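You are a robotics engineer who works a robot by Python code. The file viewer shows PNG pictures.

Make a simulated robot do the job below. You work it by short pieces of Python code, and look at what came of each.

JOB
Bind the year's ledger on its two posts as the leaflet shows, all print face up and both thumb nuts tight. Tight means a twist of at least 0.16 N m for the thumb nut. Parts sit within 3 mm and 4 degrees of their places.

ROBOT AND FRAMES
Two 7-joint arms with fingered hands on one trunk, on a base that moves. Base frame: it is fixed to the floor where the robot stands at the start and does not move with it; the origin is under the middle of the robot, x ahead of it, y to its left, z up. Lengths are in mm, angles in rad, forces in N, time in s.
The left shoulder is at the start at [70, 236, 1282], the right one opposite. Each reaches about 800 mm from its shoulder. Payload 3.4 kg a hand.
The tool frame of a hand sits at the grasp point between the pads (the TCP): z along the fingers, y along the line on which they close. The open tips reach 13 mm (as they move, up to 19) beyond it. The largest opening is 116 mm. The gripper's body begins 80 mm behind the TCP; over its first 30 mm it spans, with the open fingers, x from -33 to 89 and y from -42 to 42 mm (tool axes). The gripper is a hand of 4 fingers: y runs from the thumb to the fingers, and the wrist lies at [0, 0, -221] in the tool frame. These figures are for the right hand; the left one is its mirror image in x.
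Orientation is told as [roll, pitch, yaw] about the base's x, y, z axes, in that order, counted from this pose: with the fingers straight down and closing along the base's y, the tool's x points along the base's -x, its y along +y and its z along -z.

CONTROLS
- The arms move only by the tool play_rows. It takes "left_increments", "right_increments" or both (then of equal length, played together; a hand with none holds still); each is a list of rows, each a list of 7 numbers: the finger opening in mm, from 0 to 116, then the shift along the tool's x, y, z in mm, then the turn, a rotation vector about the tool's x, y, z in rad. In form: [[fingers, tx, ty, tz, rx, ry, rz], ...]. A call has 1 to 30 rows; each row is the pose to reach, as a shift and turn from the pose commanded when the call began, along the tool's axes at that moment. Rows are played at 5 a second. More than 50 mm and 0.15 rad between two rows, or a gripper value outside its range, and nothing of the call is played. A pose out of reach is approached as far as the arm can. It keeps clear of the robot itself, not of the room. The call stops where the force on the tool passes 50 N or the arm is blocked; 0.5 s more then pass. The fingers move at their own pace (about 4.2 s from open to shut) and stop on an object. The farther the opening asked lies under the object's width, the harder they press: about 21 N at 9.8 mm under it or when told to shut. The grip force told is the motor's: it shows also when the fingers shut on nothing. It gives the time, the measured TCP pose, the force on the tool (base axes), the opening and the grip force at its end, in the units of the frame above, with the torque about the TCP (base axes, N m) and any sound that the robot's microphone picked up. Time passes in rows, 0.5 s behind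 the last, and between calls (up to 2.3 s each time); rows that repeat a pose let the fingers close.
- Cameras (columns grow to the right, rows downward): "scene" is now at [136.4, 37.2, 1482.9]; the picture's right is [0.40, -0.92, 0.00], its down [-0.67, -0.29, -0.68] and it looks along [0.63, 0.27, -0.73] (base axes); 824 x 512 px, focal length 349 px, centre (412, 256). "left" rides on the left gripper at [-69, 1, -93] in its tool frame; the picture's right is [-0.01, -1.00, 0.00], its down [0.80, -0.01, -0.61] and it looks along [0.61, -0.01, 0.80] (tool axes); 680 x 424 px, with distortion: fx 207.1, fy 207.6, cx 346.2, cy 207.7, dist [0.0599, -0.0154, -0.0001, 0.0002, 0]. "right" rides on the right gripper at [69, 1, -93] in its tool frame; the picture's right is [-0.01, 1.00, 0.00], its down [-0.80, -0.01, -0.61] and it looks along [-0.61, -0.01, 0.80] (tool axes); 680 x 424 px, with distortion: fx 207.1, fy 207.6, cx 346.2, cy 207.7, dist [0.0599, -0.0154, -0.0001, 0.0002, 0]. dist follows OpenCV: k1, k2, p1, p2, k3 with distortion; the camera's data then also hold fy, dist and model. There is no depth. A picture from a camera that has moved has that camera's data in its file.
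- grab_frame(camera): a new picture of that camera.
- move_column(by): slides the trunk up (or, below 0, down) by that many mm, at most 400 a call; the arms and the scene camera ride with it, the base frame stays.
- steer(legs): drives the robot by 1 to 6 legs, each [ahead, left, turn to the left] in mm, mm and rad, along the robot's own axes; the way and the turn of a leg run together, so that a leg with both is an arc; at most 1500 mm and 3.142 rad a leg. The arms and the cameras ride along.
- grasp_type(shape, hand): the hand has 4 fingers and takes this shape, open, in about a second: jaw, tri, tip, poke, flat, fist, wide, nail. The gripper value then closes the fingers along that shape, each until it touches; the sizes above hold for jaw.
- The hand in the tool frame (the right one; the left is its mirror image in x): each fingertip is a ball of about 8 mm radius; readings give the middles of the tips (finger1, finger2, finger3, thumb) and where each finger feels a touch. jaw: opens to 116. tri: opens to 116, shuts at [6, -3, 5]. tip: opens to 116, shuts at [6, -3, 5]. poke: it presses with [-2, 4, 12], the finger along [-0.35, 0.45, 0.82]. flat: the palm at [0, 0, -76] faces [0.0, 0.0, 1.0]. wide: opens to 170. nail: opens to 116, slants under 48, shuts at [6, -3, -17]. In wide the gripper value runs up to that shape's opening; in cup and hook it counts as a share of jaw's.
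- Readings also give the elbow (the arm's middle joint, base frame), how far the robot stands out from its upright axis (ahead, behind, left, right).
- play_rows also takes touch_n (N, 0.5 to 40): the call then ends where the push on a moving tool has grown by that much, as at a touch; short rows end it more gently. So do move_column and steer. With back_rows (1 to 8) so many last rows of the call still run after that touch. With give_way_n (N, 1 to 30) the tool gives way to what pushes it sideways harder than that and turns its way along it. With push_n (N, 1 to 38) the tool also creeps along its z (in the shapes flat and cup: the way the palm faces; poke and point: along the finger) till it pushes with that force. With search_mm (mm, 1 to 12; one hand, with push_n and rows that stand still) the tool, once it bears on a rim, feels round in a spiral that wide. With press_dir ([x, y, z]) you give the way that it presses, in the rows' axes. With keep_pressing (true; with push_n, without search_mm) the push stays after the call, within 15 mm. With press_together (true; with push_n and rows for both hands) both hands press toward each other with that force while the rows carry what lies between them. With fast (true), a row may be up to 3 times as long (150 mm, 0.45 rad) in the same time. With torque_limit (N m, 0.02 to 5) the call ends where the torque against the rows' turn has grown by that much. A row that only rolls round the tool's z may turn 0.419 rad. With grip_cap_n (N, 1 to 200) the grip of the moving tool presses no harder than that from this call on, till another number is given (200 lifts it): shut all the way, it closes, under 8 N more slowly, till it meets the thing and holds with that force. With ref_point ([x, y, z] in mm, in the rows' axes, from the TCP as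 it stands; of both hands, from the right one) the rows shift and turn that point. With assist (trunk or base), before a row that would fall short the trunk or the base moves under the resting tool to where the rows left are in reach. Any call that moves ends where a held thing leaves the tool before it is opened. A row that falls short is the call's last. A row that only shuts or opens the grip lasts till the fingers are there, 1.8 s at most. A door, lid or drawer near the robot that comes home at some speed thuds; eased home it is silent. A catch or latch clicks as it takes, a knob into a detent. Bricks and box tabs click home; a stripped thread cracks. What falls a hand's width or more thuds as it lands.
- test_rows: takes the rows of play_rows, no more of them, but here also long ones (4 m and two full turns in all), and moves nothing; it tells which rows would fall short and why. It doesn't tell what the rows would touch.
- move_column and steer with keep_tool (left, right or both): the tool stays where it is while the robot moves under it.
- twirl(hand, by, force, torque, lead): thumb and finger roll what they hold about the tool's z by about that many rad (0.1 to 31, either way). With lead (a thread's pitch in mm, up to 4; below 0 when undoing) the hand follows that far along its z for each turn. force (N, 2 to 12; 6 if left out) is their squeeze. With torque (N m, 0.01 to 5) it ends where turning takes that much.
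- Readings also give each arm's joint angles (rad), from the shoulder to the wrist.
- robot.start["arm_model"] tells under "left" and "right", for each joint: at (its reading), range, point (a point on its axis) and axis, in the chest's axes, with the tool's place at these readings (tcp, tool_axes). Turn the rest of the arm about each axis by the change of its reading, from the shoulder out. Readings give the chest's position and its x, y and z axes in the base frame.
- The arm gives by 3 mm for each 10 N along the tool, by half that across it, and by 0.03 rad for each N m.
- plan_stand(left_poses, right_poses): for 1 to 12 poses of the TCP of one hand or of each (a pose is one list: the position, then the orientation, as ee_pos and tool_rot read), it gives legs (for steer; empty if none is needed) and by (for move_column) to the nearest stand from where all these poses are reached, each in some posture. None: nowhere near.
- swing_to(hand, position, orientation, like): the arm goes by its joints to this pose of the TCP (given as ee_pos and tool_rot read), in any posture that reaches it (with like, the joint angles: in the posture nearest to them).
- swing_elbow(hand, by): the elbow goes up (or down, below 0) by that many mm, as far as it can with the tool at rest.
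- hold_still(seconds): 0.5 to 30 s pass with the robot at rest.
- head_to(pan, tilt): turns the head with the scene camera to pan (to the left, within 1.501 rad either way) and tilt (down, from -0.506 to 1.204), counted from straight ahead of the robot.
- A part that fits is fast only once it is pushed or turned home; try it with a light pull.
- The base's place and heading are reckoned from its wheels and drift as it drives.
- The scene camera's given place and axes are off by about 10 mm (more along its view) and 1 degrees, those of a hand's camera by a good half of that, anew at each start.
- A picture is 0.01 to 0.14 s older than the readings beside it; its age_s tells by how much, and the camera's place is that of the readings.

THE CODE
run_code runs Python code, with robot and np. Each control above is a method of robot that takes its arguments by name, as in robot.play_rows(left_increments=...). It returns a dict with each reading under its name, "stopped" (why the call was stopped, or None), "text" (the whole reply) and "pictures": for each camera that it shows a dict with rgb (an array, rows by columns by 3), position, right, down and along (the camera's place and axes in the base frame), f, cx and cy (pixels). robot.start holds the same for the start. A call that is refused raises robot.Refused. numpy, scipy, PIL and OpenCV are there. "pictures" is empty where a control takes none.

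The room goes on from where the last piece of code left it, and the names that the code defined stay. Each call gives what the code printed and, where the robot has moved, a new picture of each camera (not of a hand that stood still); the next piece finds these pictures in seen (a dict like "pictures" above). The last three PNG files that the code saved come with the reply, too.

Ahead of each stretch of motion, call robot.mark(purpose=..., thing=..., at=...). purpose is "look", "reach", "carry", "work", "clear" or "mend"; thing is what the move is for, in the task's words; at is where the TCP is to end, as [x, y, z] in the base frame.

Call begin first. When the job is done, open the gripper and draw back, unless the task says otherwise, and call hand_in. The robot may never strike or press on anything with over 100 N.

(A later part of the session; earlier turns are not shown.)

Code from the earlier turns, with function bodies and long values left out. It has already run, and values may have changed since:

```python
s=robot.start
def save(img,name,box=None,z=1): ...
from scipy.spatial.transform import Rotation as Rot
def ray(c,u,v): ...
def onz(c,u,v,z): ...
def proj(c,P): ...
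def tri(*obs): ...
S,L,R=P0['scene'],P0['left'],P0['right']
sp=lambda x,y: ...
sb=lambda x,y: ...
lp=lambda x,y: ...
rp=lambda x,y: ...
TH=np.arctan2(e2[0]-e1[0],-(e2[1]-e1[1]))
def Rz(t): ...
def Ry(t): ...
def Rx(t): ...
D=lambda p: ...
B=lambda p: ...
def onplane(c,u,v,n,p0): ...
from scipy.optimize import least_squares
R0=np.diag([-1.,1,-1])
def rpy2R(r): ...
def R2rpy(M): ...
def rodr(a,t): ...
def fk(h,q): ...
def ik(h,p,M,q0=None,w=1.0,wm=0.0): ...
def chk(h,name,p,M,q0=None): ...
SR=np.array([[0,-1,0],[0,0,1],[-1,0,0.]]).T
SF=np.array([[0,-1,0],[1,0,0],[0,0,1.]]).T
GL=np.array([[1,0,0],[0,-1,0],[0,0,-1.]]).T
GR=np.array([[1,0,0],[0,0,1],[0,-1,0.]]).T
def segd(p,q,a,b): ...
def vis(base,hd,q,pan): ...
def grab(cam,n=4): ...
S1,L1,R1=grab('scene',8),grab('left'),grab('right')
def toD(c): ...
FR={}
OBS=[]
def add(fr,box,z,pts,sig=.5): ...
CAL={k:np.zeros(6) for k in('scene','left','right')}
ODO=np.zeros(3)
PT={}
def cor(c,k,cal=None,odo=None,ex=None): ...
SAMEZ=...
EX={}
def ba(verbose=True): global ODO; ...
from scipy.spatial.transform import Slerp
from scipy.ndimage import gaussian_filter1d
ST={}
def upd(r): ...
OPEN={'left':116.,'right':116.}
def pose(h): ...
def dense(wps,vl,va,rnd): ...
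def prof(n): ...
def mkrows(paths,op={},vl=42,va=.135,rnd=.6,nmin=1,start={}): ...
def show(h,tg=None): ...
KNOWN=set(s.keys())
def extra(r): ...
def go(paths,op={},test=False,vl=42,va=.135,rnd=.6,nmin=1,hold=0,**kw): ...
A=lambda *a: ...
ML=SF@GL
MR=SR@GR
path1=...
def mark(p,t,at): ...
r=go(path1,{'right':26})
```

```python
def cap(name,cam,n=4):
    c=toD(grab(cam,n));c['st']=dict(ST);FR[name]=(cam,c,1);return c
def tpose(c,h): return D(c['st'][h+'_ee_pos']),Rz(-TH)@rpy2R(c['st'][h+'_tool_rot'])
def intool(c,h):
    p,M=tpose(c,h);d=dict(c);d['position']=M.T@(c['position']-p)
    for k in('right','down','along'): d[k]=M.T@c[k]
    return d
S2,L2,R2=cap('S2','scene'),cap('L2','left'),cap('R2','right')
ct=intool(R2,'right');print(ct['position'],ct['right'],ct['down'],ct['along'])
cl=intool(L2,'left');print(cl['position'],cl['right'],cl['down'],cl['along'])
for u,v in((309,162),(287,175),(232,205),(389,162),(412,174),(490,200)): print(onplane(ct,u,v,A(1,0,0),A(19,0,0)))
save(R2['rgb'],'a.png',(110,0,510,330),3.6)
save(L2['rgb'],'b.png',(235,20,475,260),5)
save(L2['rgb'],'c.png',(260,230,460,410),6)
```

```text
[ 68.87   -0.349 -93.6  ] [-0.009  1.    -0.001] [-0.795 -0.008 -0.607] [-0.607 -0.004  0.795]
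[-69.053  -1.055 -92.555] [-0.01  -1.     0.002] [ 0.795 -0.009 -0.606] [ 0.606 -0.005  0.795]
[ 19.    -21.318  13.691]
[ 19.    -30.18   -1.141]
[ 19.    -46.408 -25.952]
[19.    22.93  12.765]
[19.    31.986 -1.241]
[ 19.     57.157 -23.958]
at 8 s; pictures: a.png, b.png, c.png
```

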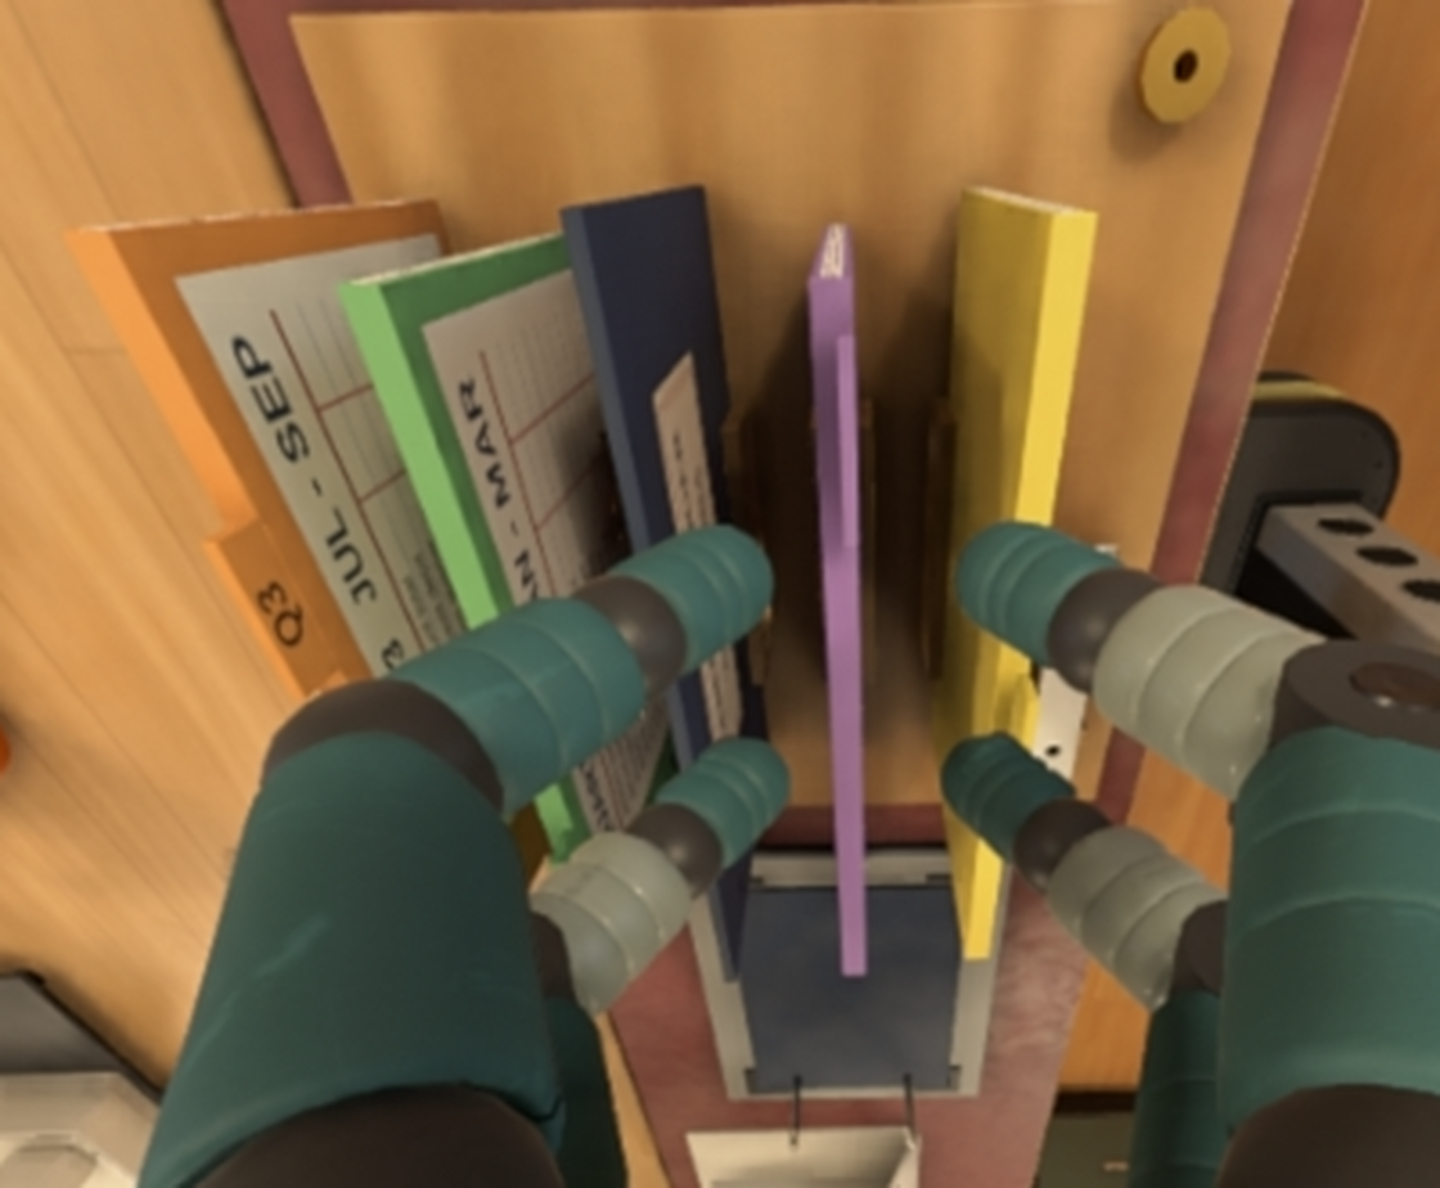

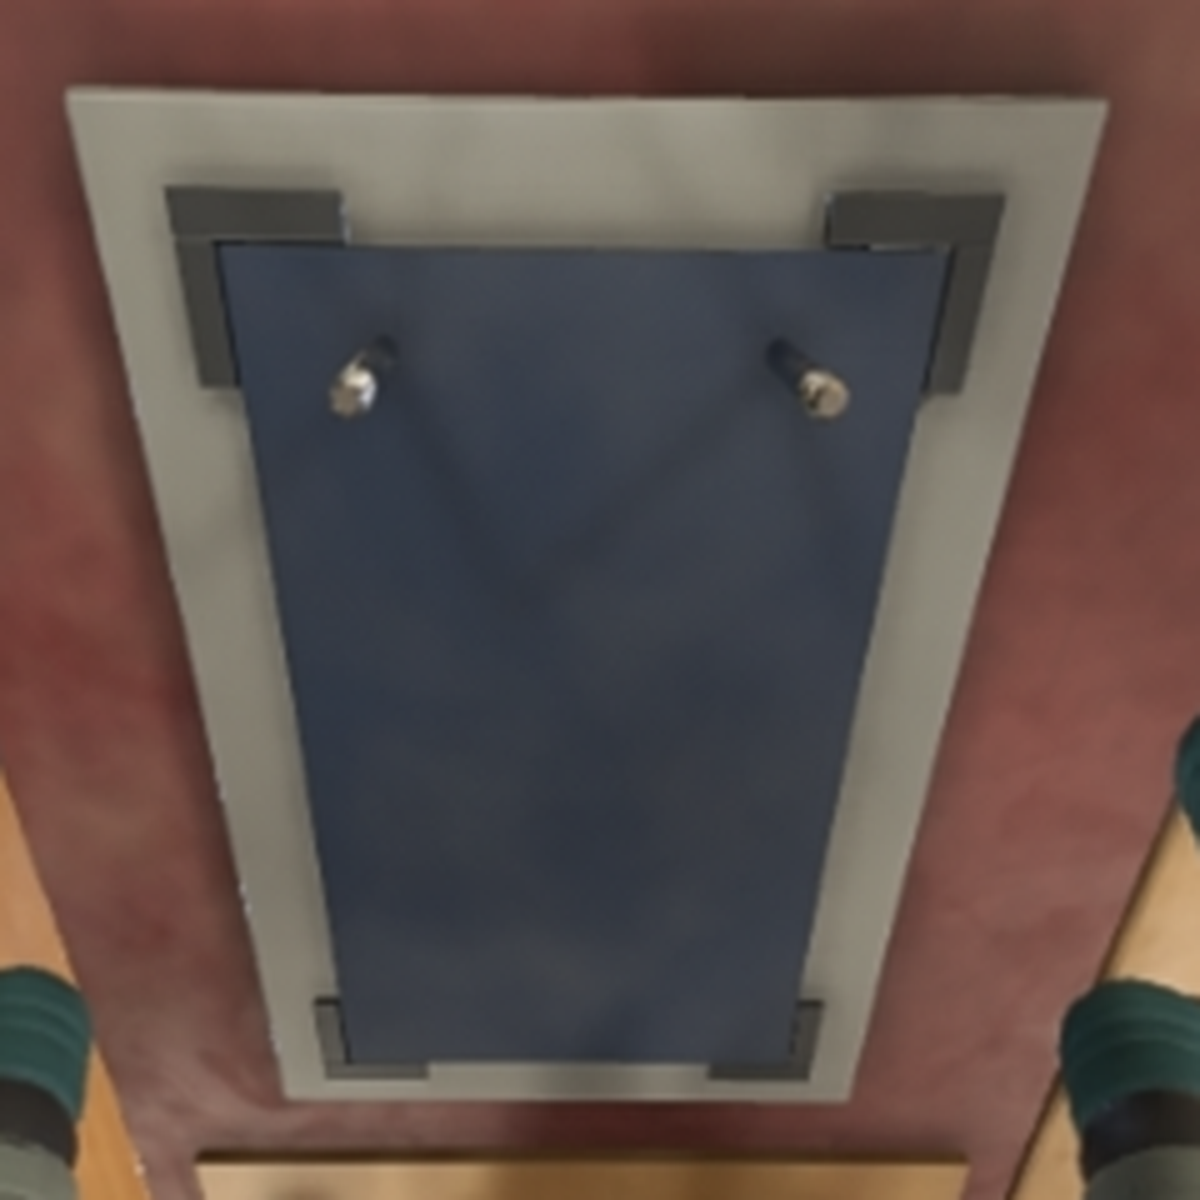

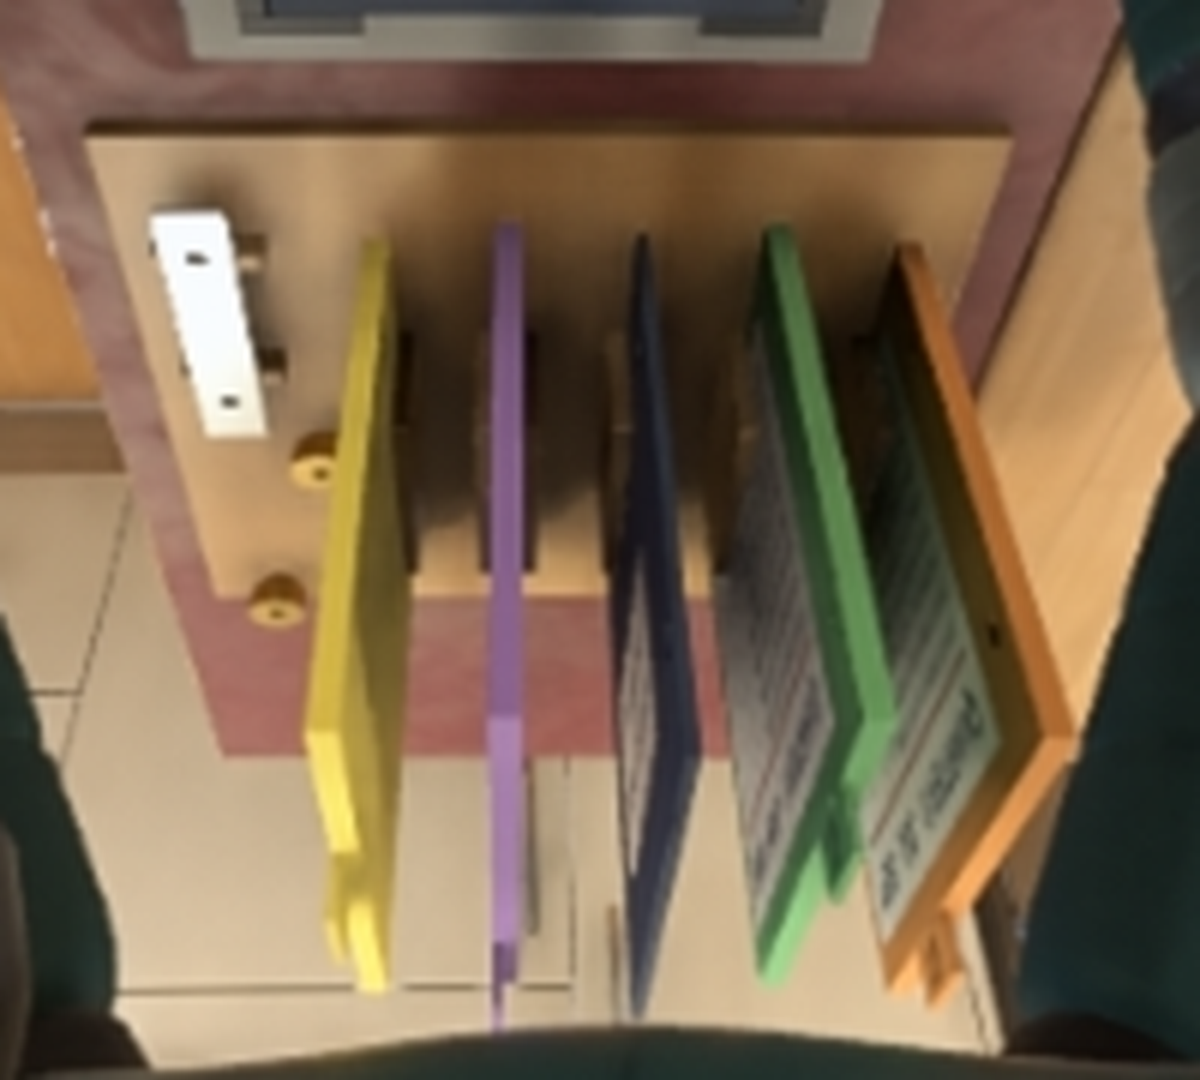

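```python
add('R2',(110,0),3.6,dict(n2=(1185,66),q3TR=(110,228),q3TRb=(69,233),q1TR=(378,284),q1TRb=(339,287),cvTR=(579,207),cvTRb=(560,209),q4TR=(852,279),q4TRb=(809,279),q4TL=(867,975),q4TLb=(843,975),q2TR=(1098,213),q2TRb=(1054,211),q2TL=(989,958),q2TLb=(965,958),b1=(1052,750),jBL=(728,1098),jFL=(977,1095),pf1=(794,1141),pf0=(798,1076),pn0=(908,1075)),.4)
add('L2',(235,20),5,dict(jFL=(66,90),jBL=(1109,101),jFR=(286,1100),jBR=(851,1102),cFL=(219,247),cBL=(942,252),cFR=(351,1062),cBR=(788,1063),pn0=(382,352),pf0=(781,354),pn1=(346,400),pf1=(829,400),kFL=(165,187),kBL=(1005,195),kFR=(326,1079),kBR=(809,1080)),.4)
add('L2',(260,230),6,dict(tFL=(87,136),tBL=(1014,137),b1=(197,258),b2=(230,401),n1=(321,473),n2=(277,610),q2TL=(306,731),q2TLb=(337,731),q4TL=(490,717),q4TLb=(522,717),q1TL=(866,720),q1TLb=(896,720),q3TL=(1046,738),q3TLb=(1076,738),q2TR=(361,993),q2TRb=(386,993),q1TR=(761,987),q1TRb=(783,987)),.5)
SAMEZ[1].append('cBL');SAMEZ[6]+=[n+'b' for n in SAMEZ[6]];SAMEZ.append(['kFL','kBL','kFR','kBR'])
SAMEZ=[g for g in SAMEZ]
add('S1',(350,240),7,dict(kFL=(149,646),kFR=(1063,716),kBR=(1026,198),kBL=(229,147)))
add('R1',(265,90),7,dict(kFL=(1016,157),kFR=(151,179),kBR=(248,680),kBL=(935,665)))
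ba()
```

```text
S0 rms 0.29 []
L0 rms 0.56 []
R0 rms 0.33 []
S1 rms 0.20 []
L1 rms 0.17 []
R1 rms 0.27 []
L2 rms 0.20 []
R2 rms 0.28 [('pf1', array([-0.2,  1.4]))]
scene [ 4.583 -2.366 -7.513  0.008 -0.    -0.005] [1.737 2.657 2.918 0.003 0.002 0.002]
left [-3.432 -0.547  5.625 -0.001  0.006 -0.004] [0.738 2.183 2.782 0.002 0.002 0.002]
right [-1.275  2.997  0.468 -0.005 -0.002  0.008] [0.938 2.253 2.845 0.002 0.002 0.002]
[ 3.853 -2.044  0.003]
b1 [594.3 -30.1 899.3] [0.8 0.8 3.6]
b2 [ 594.9 -110.   899.3] [1.  1.  3.6]
cBR [767.3  72.7 895.8] [0.8 0.9 3.6]
cFL [626.2 286.5 895.8] [0.6 0.6 3.6]
cFR [627.3  71.7 895.7] [0.7 0.8 3.6]
cvTL [ 733.8  -31.5 1028. ] [1.3 0.9 3.6]
cvTR [ 734.9 -247.2 1028. ] [0.9 0.9 3.6]
jBL [791.2 309.2 890.1] [0.7 0.5 3.6]
jBR [793.2  49.5 890. ] [0.8 0.8 3.6]
jFL [601.8 308.5 890. ] [0.7 0.7 3.6]
jFR [602.2  48.6 890. ] [0.7 0.8 3.6]
kBL [774.9 295.9 894. ] [0.7 0.5 3.6]
kBR [776.1  63.7 894. ] [0.8 0.9 3.6]
kFL [617.6 295.3 893.9] [0.7 0.7 3.6]
kFR [618.2  62.9 894. ] [0.8 0.9 3.6]
n1 [ 623.1 -156.7  900.1] [1.  1.  3.6]
n2 [ 595.5 -270.1  900.1] [1.1 1.  3.6]
pf0 [736.5 270.9 895.9] [0.6 0.5 3.6]
pf1 [736.5 270.9 943.9] [0.6 0.5 3.6]
pn0 [656.1 270.2 896. ] [0.6 0.6 3.6]
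pn1 [656.2 270.1 944. ] [0.6 0.5 3.5]
q1TL [ 773.8  -26.2 1022.4] [0.9 0.9 3.5]
q1TR [ 775.7 -235.8 1022.4] [0.9 0.9 3.5]
q1TRb [ 782.8 -235.3 1022.5] [0.9 0.9 3.5]
q1h2 [762.7 -32.6 932.3] [ 6.9  4.9 10.6]
q2TL [ 644.5  -33.9 1022.4] [0.8 0.8 3.5]
q2TLb [ 652.5  -34.  1022.4] [0.8 1.  3.5]
q2TR [ 645.8 -244.8 1022.4] [1.  1.  3.5]
q2TRb [ 653.6 -245.3 1022.5] [1.  1.  3.5]
q2h1 [643.8 -48.8 996.2] [1.7 1.2 4.1]
q2h2 [645.3 -49.1 913.5] [1.1 0.9 3.8]
q3TL [ 816.9  -33.8 1022.4] [0.9 0.9 3.5]
q3TR [ 818.2 -243.7 1022.3] [0.9 0.9 3.5]
q4TL [ 687.4  -25.6 1022.6] [0.7 0.8 3.5]
q4TLb [ 695.5  -25.4 1022.5] [0.7 1.  3.5]
q4TR [ 689.2 -236.3 1022.5] [0.9 0.9 3.5]
q4h2 [685.3 -38.1 919.3] [3.4 3.4 7.6]
tBL [843.   15.4 886.3] [1.1 1.  3.6]
tFL [564.1  13.3 886.2] [0.8 0.9 3.6]
tFR [ 565.9 -285.7  886.3] [1.3 1.3 3.6]
at 8 s; pictures: none, as the robot has not moved
```

```python
MR=Rz(.007)@SR@GR;ML=Rz(.007)@SF@GL
r=upd(robot.grasp_type(shape='wide',hand='left'));OPEN['left']=170.
print(r['left_width'],r['left_fingertips'])
r=go({'left':[(A(696.5,206,970),ML)],'right':[(A(692.5,-192,1042),MR)]},{'right':18},vl=25)
print(r['left_fingertips'],r['right_fingertips'])
L3,R3=cap('L3','left',8),cap('R3','right')
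save(L3['rgb'],'a.png',(190,0,510,160),5)
save(R3['rgb'],'b.png',(160,0,540,380),3)
```

```text
169.2 [[-19.7, 92.1, -13.2], [18.4, 93.3, -13.7], [19.2, -92.9, -13.4], [-18.9, -94.5, -12.4]]
left [697.2 205.4 971.7] err [ 0.7 -0.6  1.7] [-0.001  0.002 -0.004] F [1.  0.6 0.4] T [0.02 0.   0.02] w 169.3 g 0.0
right [ 693.5 -193.3 1039.6] err [ 1.  -1.3 -2.4] [0.001 0.004 0.002] F [ 0.6  0.1 -0.1] T [-0.06 -0.01  0.01] w 17.6 g 0.1
t 10.4 stopped: None {"left joints allow a turn about the tool's z of": [4.189, -1.745], "right joints allow a turn about the tool's z of": [2.443, -3.316]}
[[-19.3, 93.9, -13.1], [19.4, 94.2, -12.6], [18.9, -94.7, -12.8], [-18.9, -94.5, -12.4]] [[18.3, 15.9, 4.2], [-19.0, 16.1, 3.6], [-19.1, -15.9, 3.8], [18.6, -17.1, 5.6]]
at 10 s; pictures: scene, right, left, a.png, b.png
```

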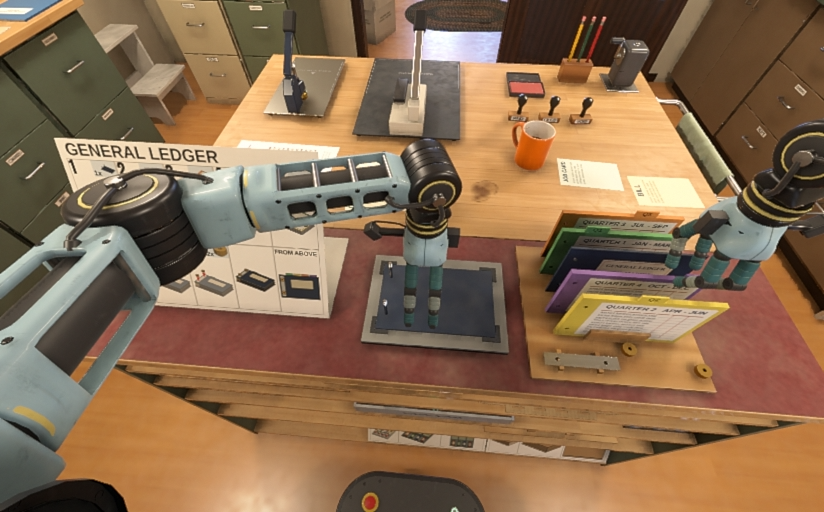

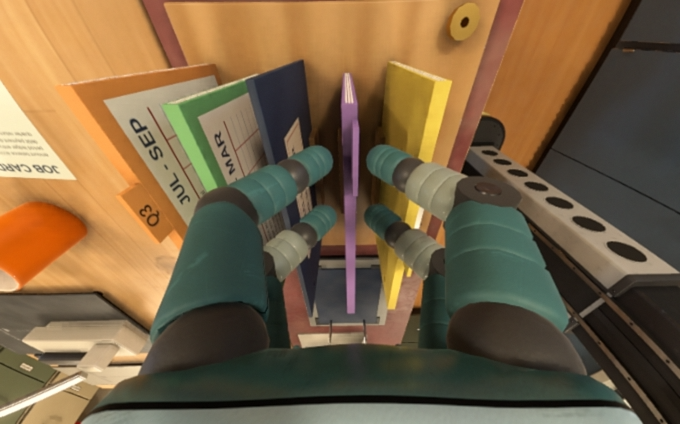

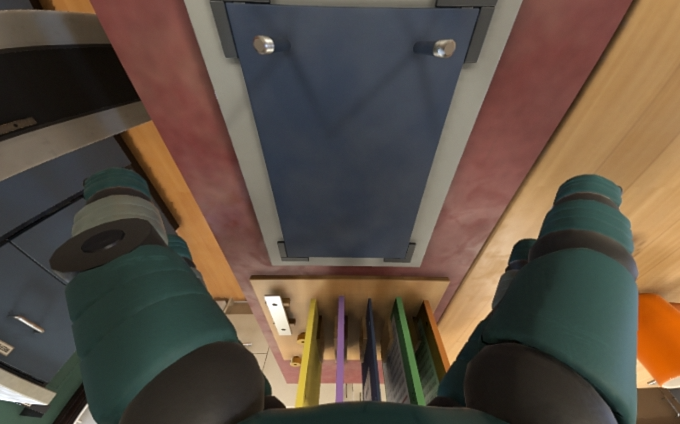

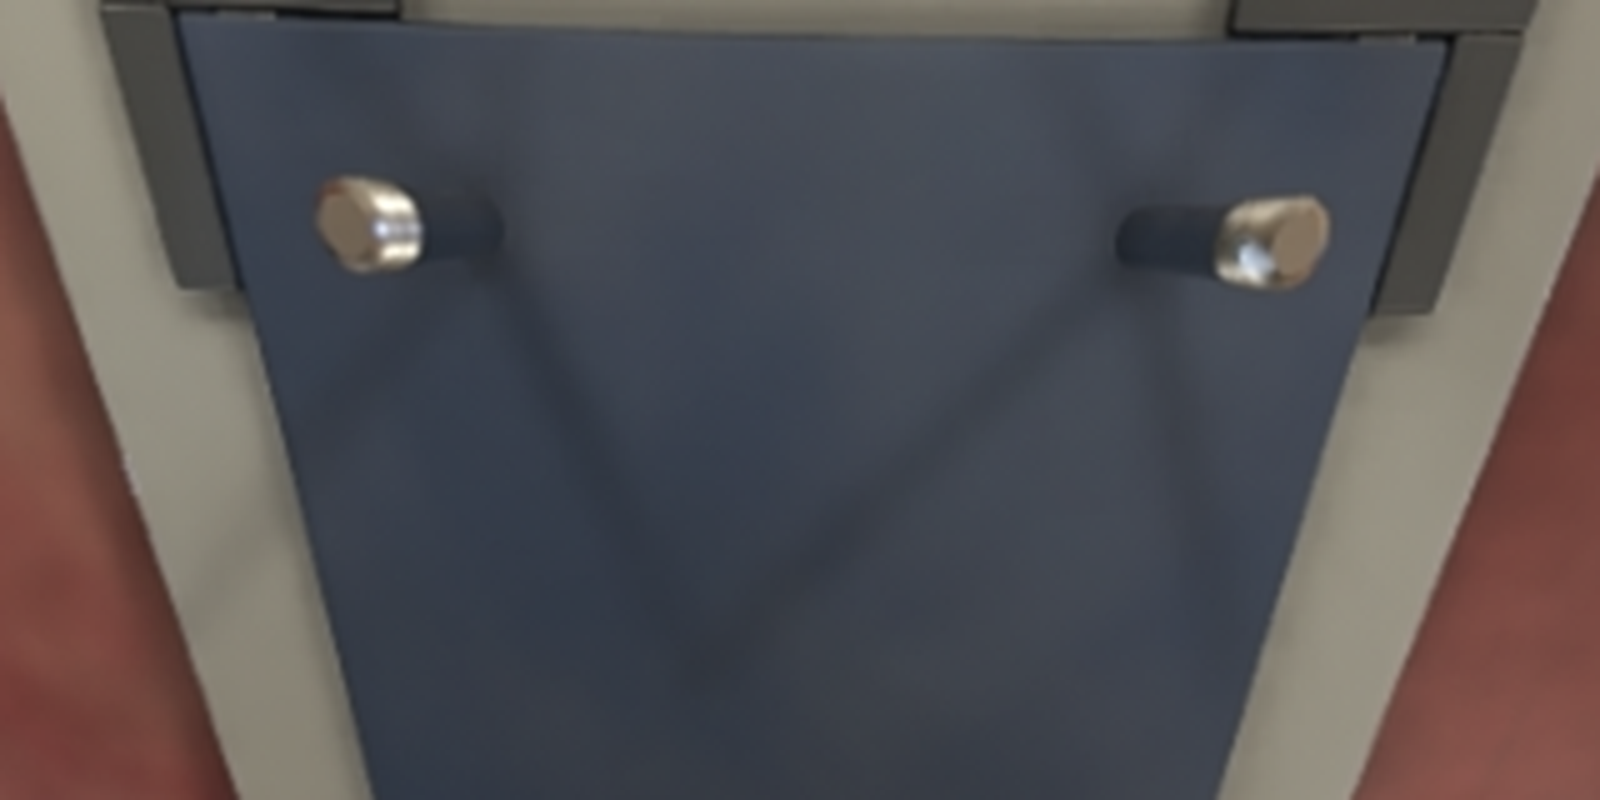

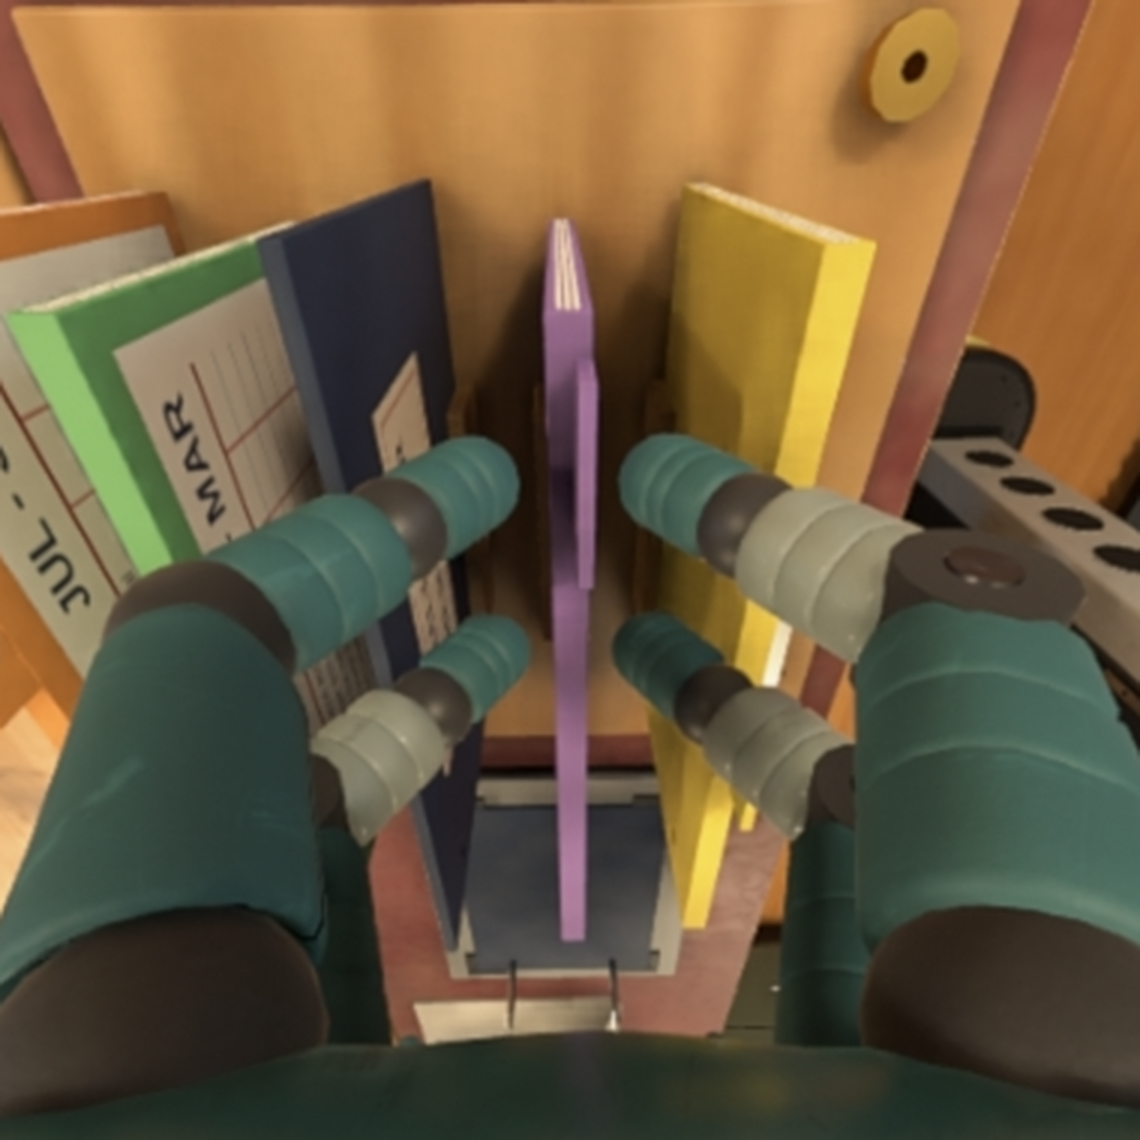

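```python
add('L3',(190,0),5,dict(cFL=(180,14),cBL=(1447,43),pn1=(345,225),pf1=(1298,243)),.25)
add('L3',(190,0),5,dict(pn0=(477,228),pf0=(1142,239)),.6)
add('R3',(160,0),3,dict(n2=(914,66),q1TR=(56,311),q1TRb=(7,315),cvTR=(280,237),cvTRb=(257,240),q4TR=(594,309),q4TRb=(543,309),q4TL=(585,940),q4TLb=(561,940),q2TR=(877,243),q2TRb=(824,241),q2TL=(706,928),q2TLb=(682,928),jBL=(451,978),jFL=(674,974),tBR=(13,9)),.4)
add('R2',(110,0),3.6,dict(tBR=(290,15)))
ba(False);print(CAL);print({k:PT[k].round(2) for k in('pn1','pf1','cFL','cBL','q4TR','q4TRb','q4TL','q4TLb')})
mark('reach','quarter 4 section',A(692.7,-192,1013))
r=go({'right':[(A(692.7,-192,1013),MR)]},vl=12,touch_n=4)
if r['stopped'] is None:
    r=upd(robot.play_rows(right_increments=[[0,0,0,0,0,0,0]]*2));OPEN['right']=0.;show('right');extra(r);print(r['right_fingertips'])
```

```text
{'scene': array([ 4.281, -2.937, -6.973,  0.008,  0.001, -0.005]), 'left': array([-3.576, -0.826,  5.694, -0.001,  0.007, -0.003]), 'right': array([-1.49 ,  4.691,  0.899, -0.003, -0.002,  0.009])}
{'pn1': array([656.45, 270.1 , 945.16]), 'pf1': array([736.98, 270.42, 945.06]), 'cFL': array([627.07, 286.62, 896.37]), 'cBL': array([766.2 , 286.99, 896.5 ]), 'q4TR': array([ 689.13, -235.82, 1023.13]), 'q4TRb': array([ 697.28, -235.95, 1023.09]), 'q4TL': array([ 687.55,  -25.11, 1023.29]), 'q4TLb': array([ 696.01,  -24.92, 1023.21])}
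right [ 692.5 -192.2 1015.1] err [-0.2 -0.2  2.1] [-0.005 -0.004  0.003] F [ 0.1  0.4 -0.8] T [ 0.01  0.01 -0.01] w 17.6 g 0.1
t 12.0 stopped: None {"right joints allow a turn about the tool's z of": [2.443, -3.316]}
right [ 692.9 -192.3 1014.8]  F [-0.9  0.8 -0.3] T [-0.01  0.04  0.03] w 2.5 g 21.1
t 13.5 stopped: None {'left_mean force': [-0.09, -0.06, 0.07], 'right_mean force': [0.1, 0.21, 0.35], 'right_touch': [[18.9, 5.3, 5.2], [-18.6, 5.1, 4.7], [-19.1, -3.3, 4.1], [18.9, -3.4, 3.5]], "right joints allow a turn about the tool's z of": [2.443, -3.316]}
[[18.6, 10.5, 4.7], [-19.0, 10.4, 5.6], [-18.8, -7.9, 5.1], [19.3, -8.1, 4.2]]
at 14 s; pictures: scene, right
```

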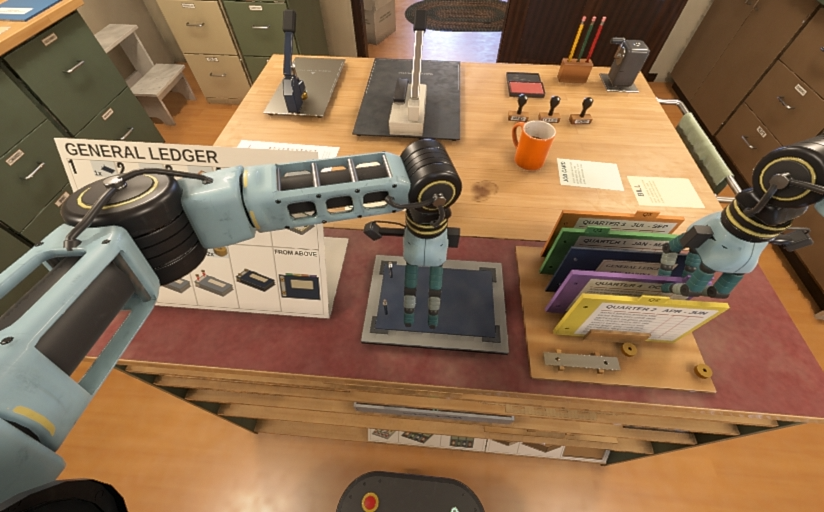

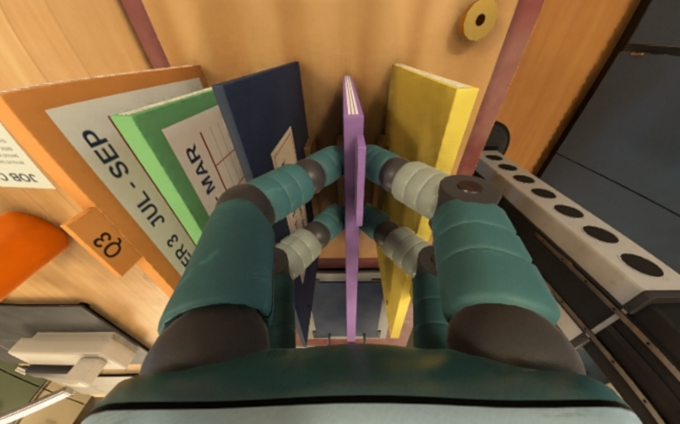

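```python
def traj(rows,h):
    p0,M0=pose(h);return [(p0+M0@np.array(w[1:4]),M0@Rot.from_rotvec(w[4:]).as_matrix()) for w in rows[h+'_increments']]
def boxd(P,lo,hi): return np.linalg.norm(np.maximum(0,np.maximum(A(*lo)-P,P-A(*hi))),axis=1).min()
UV=np.array([[u,v,0] for u in np.linspace(0,212,12) for v in np.linspace(0,138,8)])
MH=Rz(-1.05)@Ry(.62)@SR;GH=A(730,165,1060)
def plan_ho(uR,vR,u0,vc=67.5,back=70,lw=[]):
    p,M=pose('right');pr=GH+MH@A(uR-u0,vR-vc,0)
    sl=Slerp([0,1],Rot.from_matrix([MR,MH@GR]))
    path={'right':[(p+[0,0,55],MR),(A(p[0],p[1]+45,1172),MR),(A((p[0]+pr[0])/2,0,1172),sl(.55).as_matrix()),(pr,MH@GR)],'left':lw+[(GH+MH[:,2]*back,MH@GL)]}
    rows=mkrows(path)
    for (a,Ma),(b,Mb) in zip(traj(rows,'right'),traj(rows,'left')):
        P=a+(UV-[uR,vR,0])@(Ma@GR.T).T
        low=P[(P[:,2]<1040)&(P[:,1]<-18)]
        print(a.round(),b.round(),'dev in rack %.0f'%(np.abs(low[:,0]-p[0]).max() if len(low) else -1),'to left %.0f'%boxd((P-b)@Mb,(-95,-103,-250),(45,103,8)))
    return path
path=plan_ho(167,126.6,80)
go(path,{'left':155},test=True)
```

```text
[ 693. -192. 1026.] [697. 206. 974.] dev in rack 2 to left 186
[ 693. -191. 1052.] [697. 206. 981.] dev in rack 1 to left 185
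[ 693. -183. 1089.] [698. 207. 990.] dev in rack 1 to left 176
[ 693. -168. 1125.] [698. 207. 999.] dev in rack 1 to left 160
[ 693. -151. 1156.] [ 698.  208. 1008.] dev in rack 2 to left 141
[ 691. -128. 1170.] [ 699.  209. 1018.] dev in rack -1 to left 113
[ 689. -100. 1172.] [ 699.  209. 1027.] dev in rack -1 to left 78
[ 687.  -73. 1172.] [ 699.  210. 1036.] dev in rack -1 to left 45
[ 685.  -45. 1172.] [ 700.  211. 1045.] dev in rack -1 to left 13
[ 683.  -18. 1171.] [ 700.  211. 1055.] dev in rack -1 to left 0
[ 681.    7. 1165.] [ 700.  212. 1064.] dev in rack -1 to left 2
[ 679.   29. 1152.] [ 701.  212. 1073.] dev in rack -1 to left 11
[ 676.   50. 1137.] [ 701.  213. 1083.] dev in rack -1 to left 25
[ 674.   72. 1122.] [ 701.  214. 1092.] dev in rack -1 to left 43
[ 672.   86. 1112.] [ 702.  214. 1098.] dev in rack -1 to left 57
[ 672.   92. 1108.] [ 702.  214. 1101.] dev in rack -1 to left 62
16 rows every row is in reach
left fingertips at the last pose, as now bent (base frame): [[525.0, 523.0, 1031.0], [502.0, 493.0, 1031.0], [589.0, 427.0, 1184.0], [611.0, 458.0, 1184.0]]
right fingertips at the last pose, as now bent (base frame): [[565.0, 335.0, 1111.0], [589.0, 365.0, 1111.0], [601.0, 356.0, 1101.0], [577.0, 326.0, 1101.0]]
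at 14 s; pictures: scene
```

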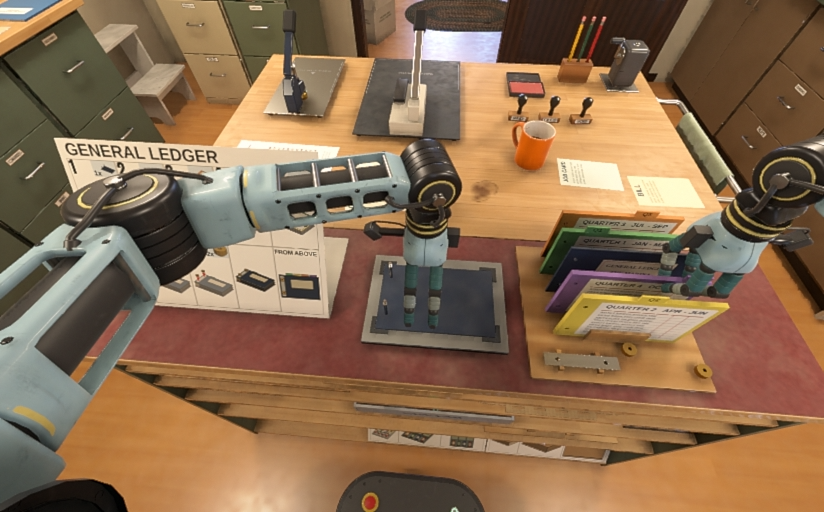

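```python
def mkrows(paths,op={},vl=42,va=.135,rnd=.6,nmin=1,start={},delay={}):
    out={}
    for h,w in paths.items():
        g=lambda x:x[h] if isinstance(x,dict) else x
        ts,p,q=dense([start.get(h,pose(h))]+list(w),g(vl),g(va),rnd);n=nmin
        while np.diff(np.r_[0,prof(n)[0]]).max()*ts[-1]>1:n+=1
        p0,M0=start.get(h,pose(h));tt=np.clip(prof(n)[0]*ts[-1],0,ts[-1]);o=op.get(h,OPEN[h]);rows=[[float(OPEN[h]),0,0,0,0,0,0]]*delay.get(h,0)
        for i,(t,qq) in enumerate(zip(tt,Slerp(ts,q)(tt))):
            pp=np.array([np.interp(t,ts,p[:,j]) for j in range(3)])
            rows.append([float(o((i+1)/n) if callable(o) else o)]+[float(v) for v in np.r_[M0.T@(pp-p0),Rot.from_matrix(M0.T@qq.as_matrix()).as_rotvec()]])
        out[h+'_increments']=rows
    n=max(map(len,out.values()))
    return {k:v+[v[-1]]*(n-len(v)) for k,v in out.items()}
def plan_ho(uR,vR,u0,vc=67.5,back=70,lw=[],pr_=True):
    p,M=pose('right');pr=GH+MH@A(uR-u0,vR-vc,0)
    sl=Slerp([0,1],Rot.from_matrix([MR,MH@GR]))
    path={'right':[(p+[0,0,55],MR),(A(p[0],p[1]+35,1174),MR),(A((p[0]+pr[0])/2,-30,1174),sl(.58).as_matrix()),(pr,MH@GR)],'left':lw+[(GH+MH[:,2]*back,MH@GL)]}
    rows=mkrows(path,vl=34);o=[]
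    for (a,Ma),(b,Mb) in zip(traj(rows,'right'),traj(rows,'left')):
        P=a+(UV-[uR,vR,0])@(Ma@GR.T).T
        low=P[(P[:,2]<1040)&(P[:,1]<-18)]
        o.append((round(np.abs(low[:,0]-p[0]).max() if len(low) else -1),round(boxd((P-b)@Mb,(-95,-103,-250),(45,103,8)))))
    print(o)
    return path
path=plan_ho(167,126.6,80)
```

```text
[(2, 186), (1, 186), (1, 181), (1, 170), (1, 156), (2, 138), (-1, 110), (-1, 78), (-1, 52), (-1, 43), (-1, 50), (-1, 53), (-1, 53), (-1, 53), (-1, 57), (-1, 61), (-1, 62)]
at 14 s; pictures: none, as the robot has not moved
```

```python
mark('carry','quarter 4 section',path['right'][-1][0])
r=go(path,{'left':156},vl=34);print(r['left_fingertips'],r['right_fingertips'])
L4,R4=cap('L4','left',6),cap('R4','right')
save(L4['rgb'],'a.png',(170,0,530,260),4)
```

```text
right [ 672.6   91.9 1111.9] err [ 1.  -0.   3.8] [-0.002 -0.    -0.002] F [ 0.4  0.6 -1.2] T [-0.04 -0.01  0.  ] w 2.5 g 21.1
left [ 701.9  214.1 1101.6] err [ 0.2 -0.3  0.9] [-0.004  0.002  0.013] F [0.7 0.5 0.4] T [ 0.04 -0.03 -0.02] w 158.2 g 0.0
t 18.1 stopped: None {'right_touch': [[18.8, 5.9, 3.8], None, None, [18.5, -3.4, 4.8]], "left joints allow a turn about the tool's z of": [4.538, -3.491], "right joints allow a turn about the tool's z of": [1.571, -4.887]}
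[[-19.6, 86.8, -7.5], [18.2, 87.2, -8.1], [18.4, -87.0, -7.7], [-18.9, -86.7, -8.1]] [[18.6, 10.5, 4.7], [-18.2, 5.8, 3.5], [-18.3, -3.3, 1.5], [19.2, -7.0, 4.5]]
at 18 s; pictures: scene, right, left, a.png
```

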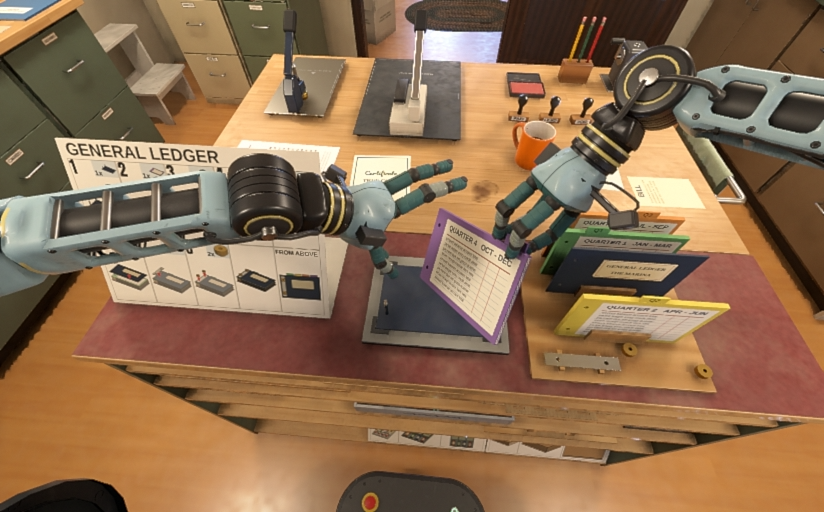

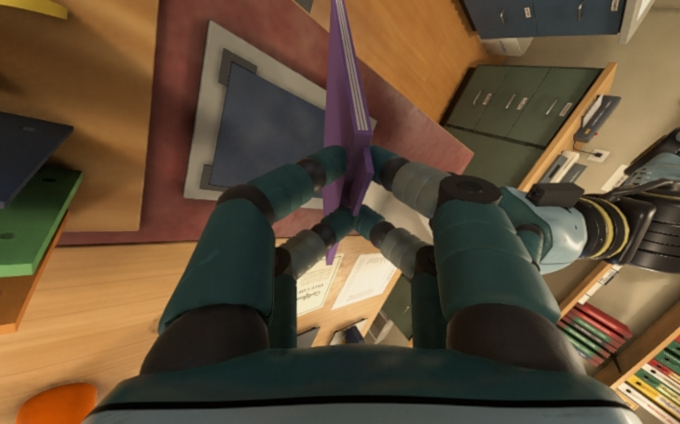

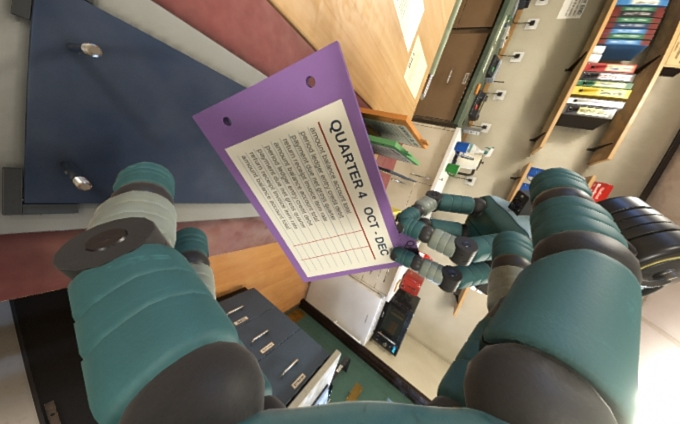

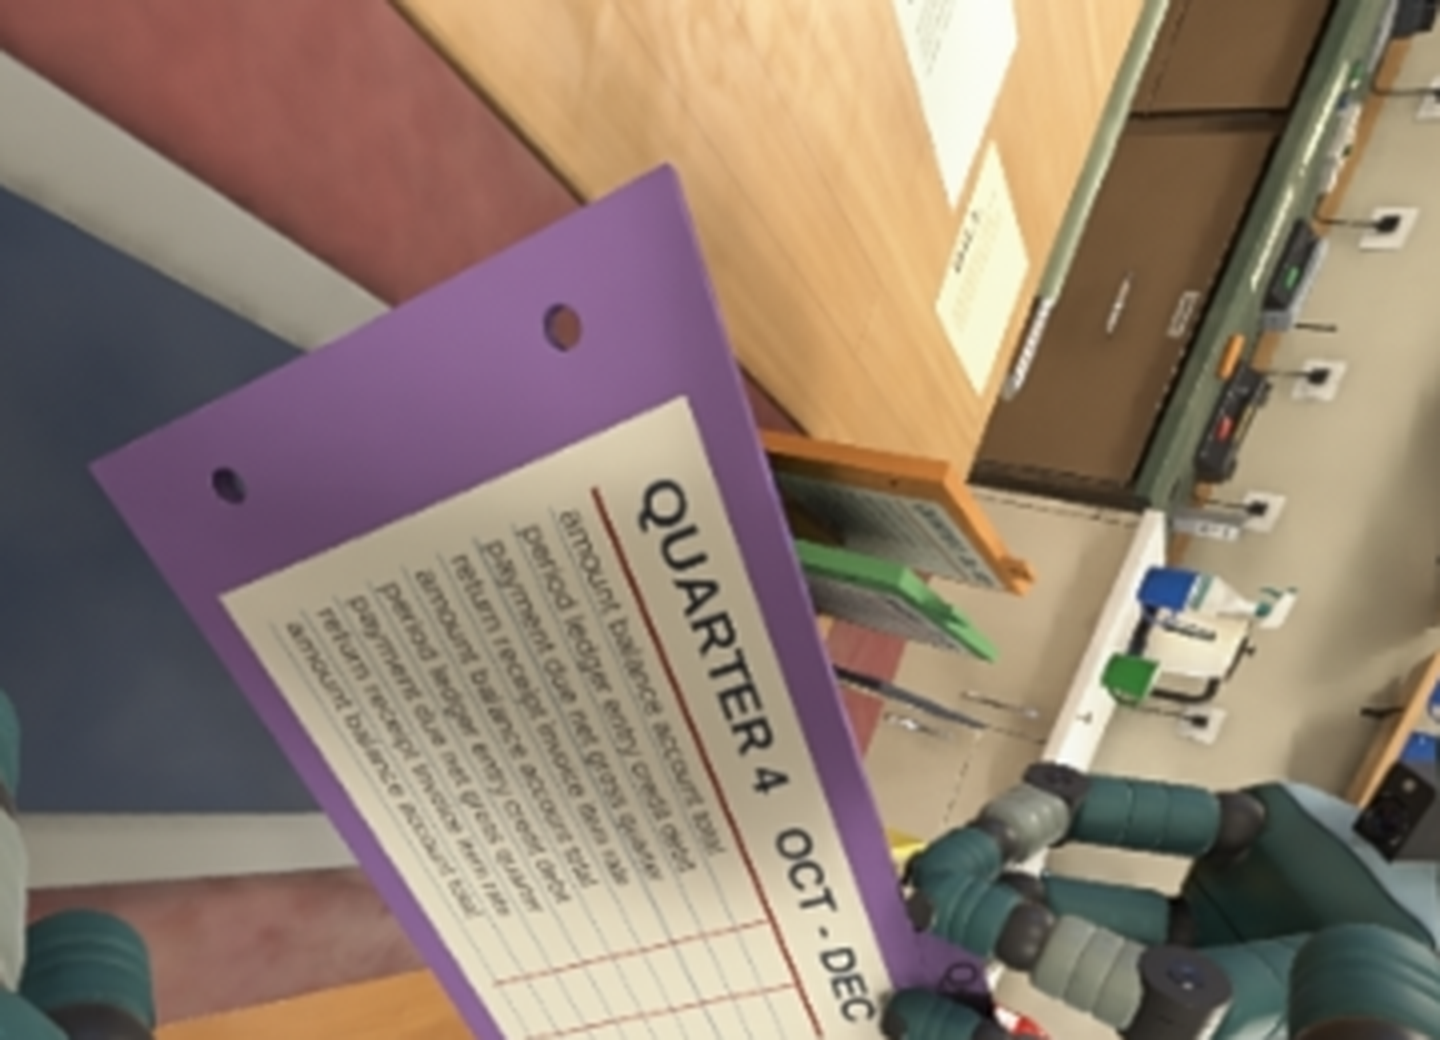

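```python
S4=cap('S4','scene')
save(L4['rgb'],'a.png',(270,170,450,300),7)
save(L4['rgb'],'b.png',(0,0,200,230),5)
save(S4['rgb'],'c.png',(405,190,555,355),7)
print(seen['left']['age_s'], np.abs(L4['rgb'].astype(int)-r['pictures']['left']['rgb']).mean())
```

```text
Traceback (most recent call last):
  File "code23", line 6, in <module>
    print(seen['left']['age_s'], np.abs(L4['rgb'].astype(int)-r['pictures']['left']['rgb']).mean())
                                                              ~~~~~~~~~~~~~^^^^^^^^
KeyError: 'left'
at 18 s; pictures: a.png, b.png, c.png
```

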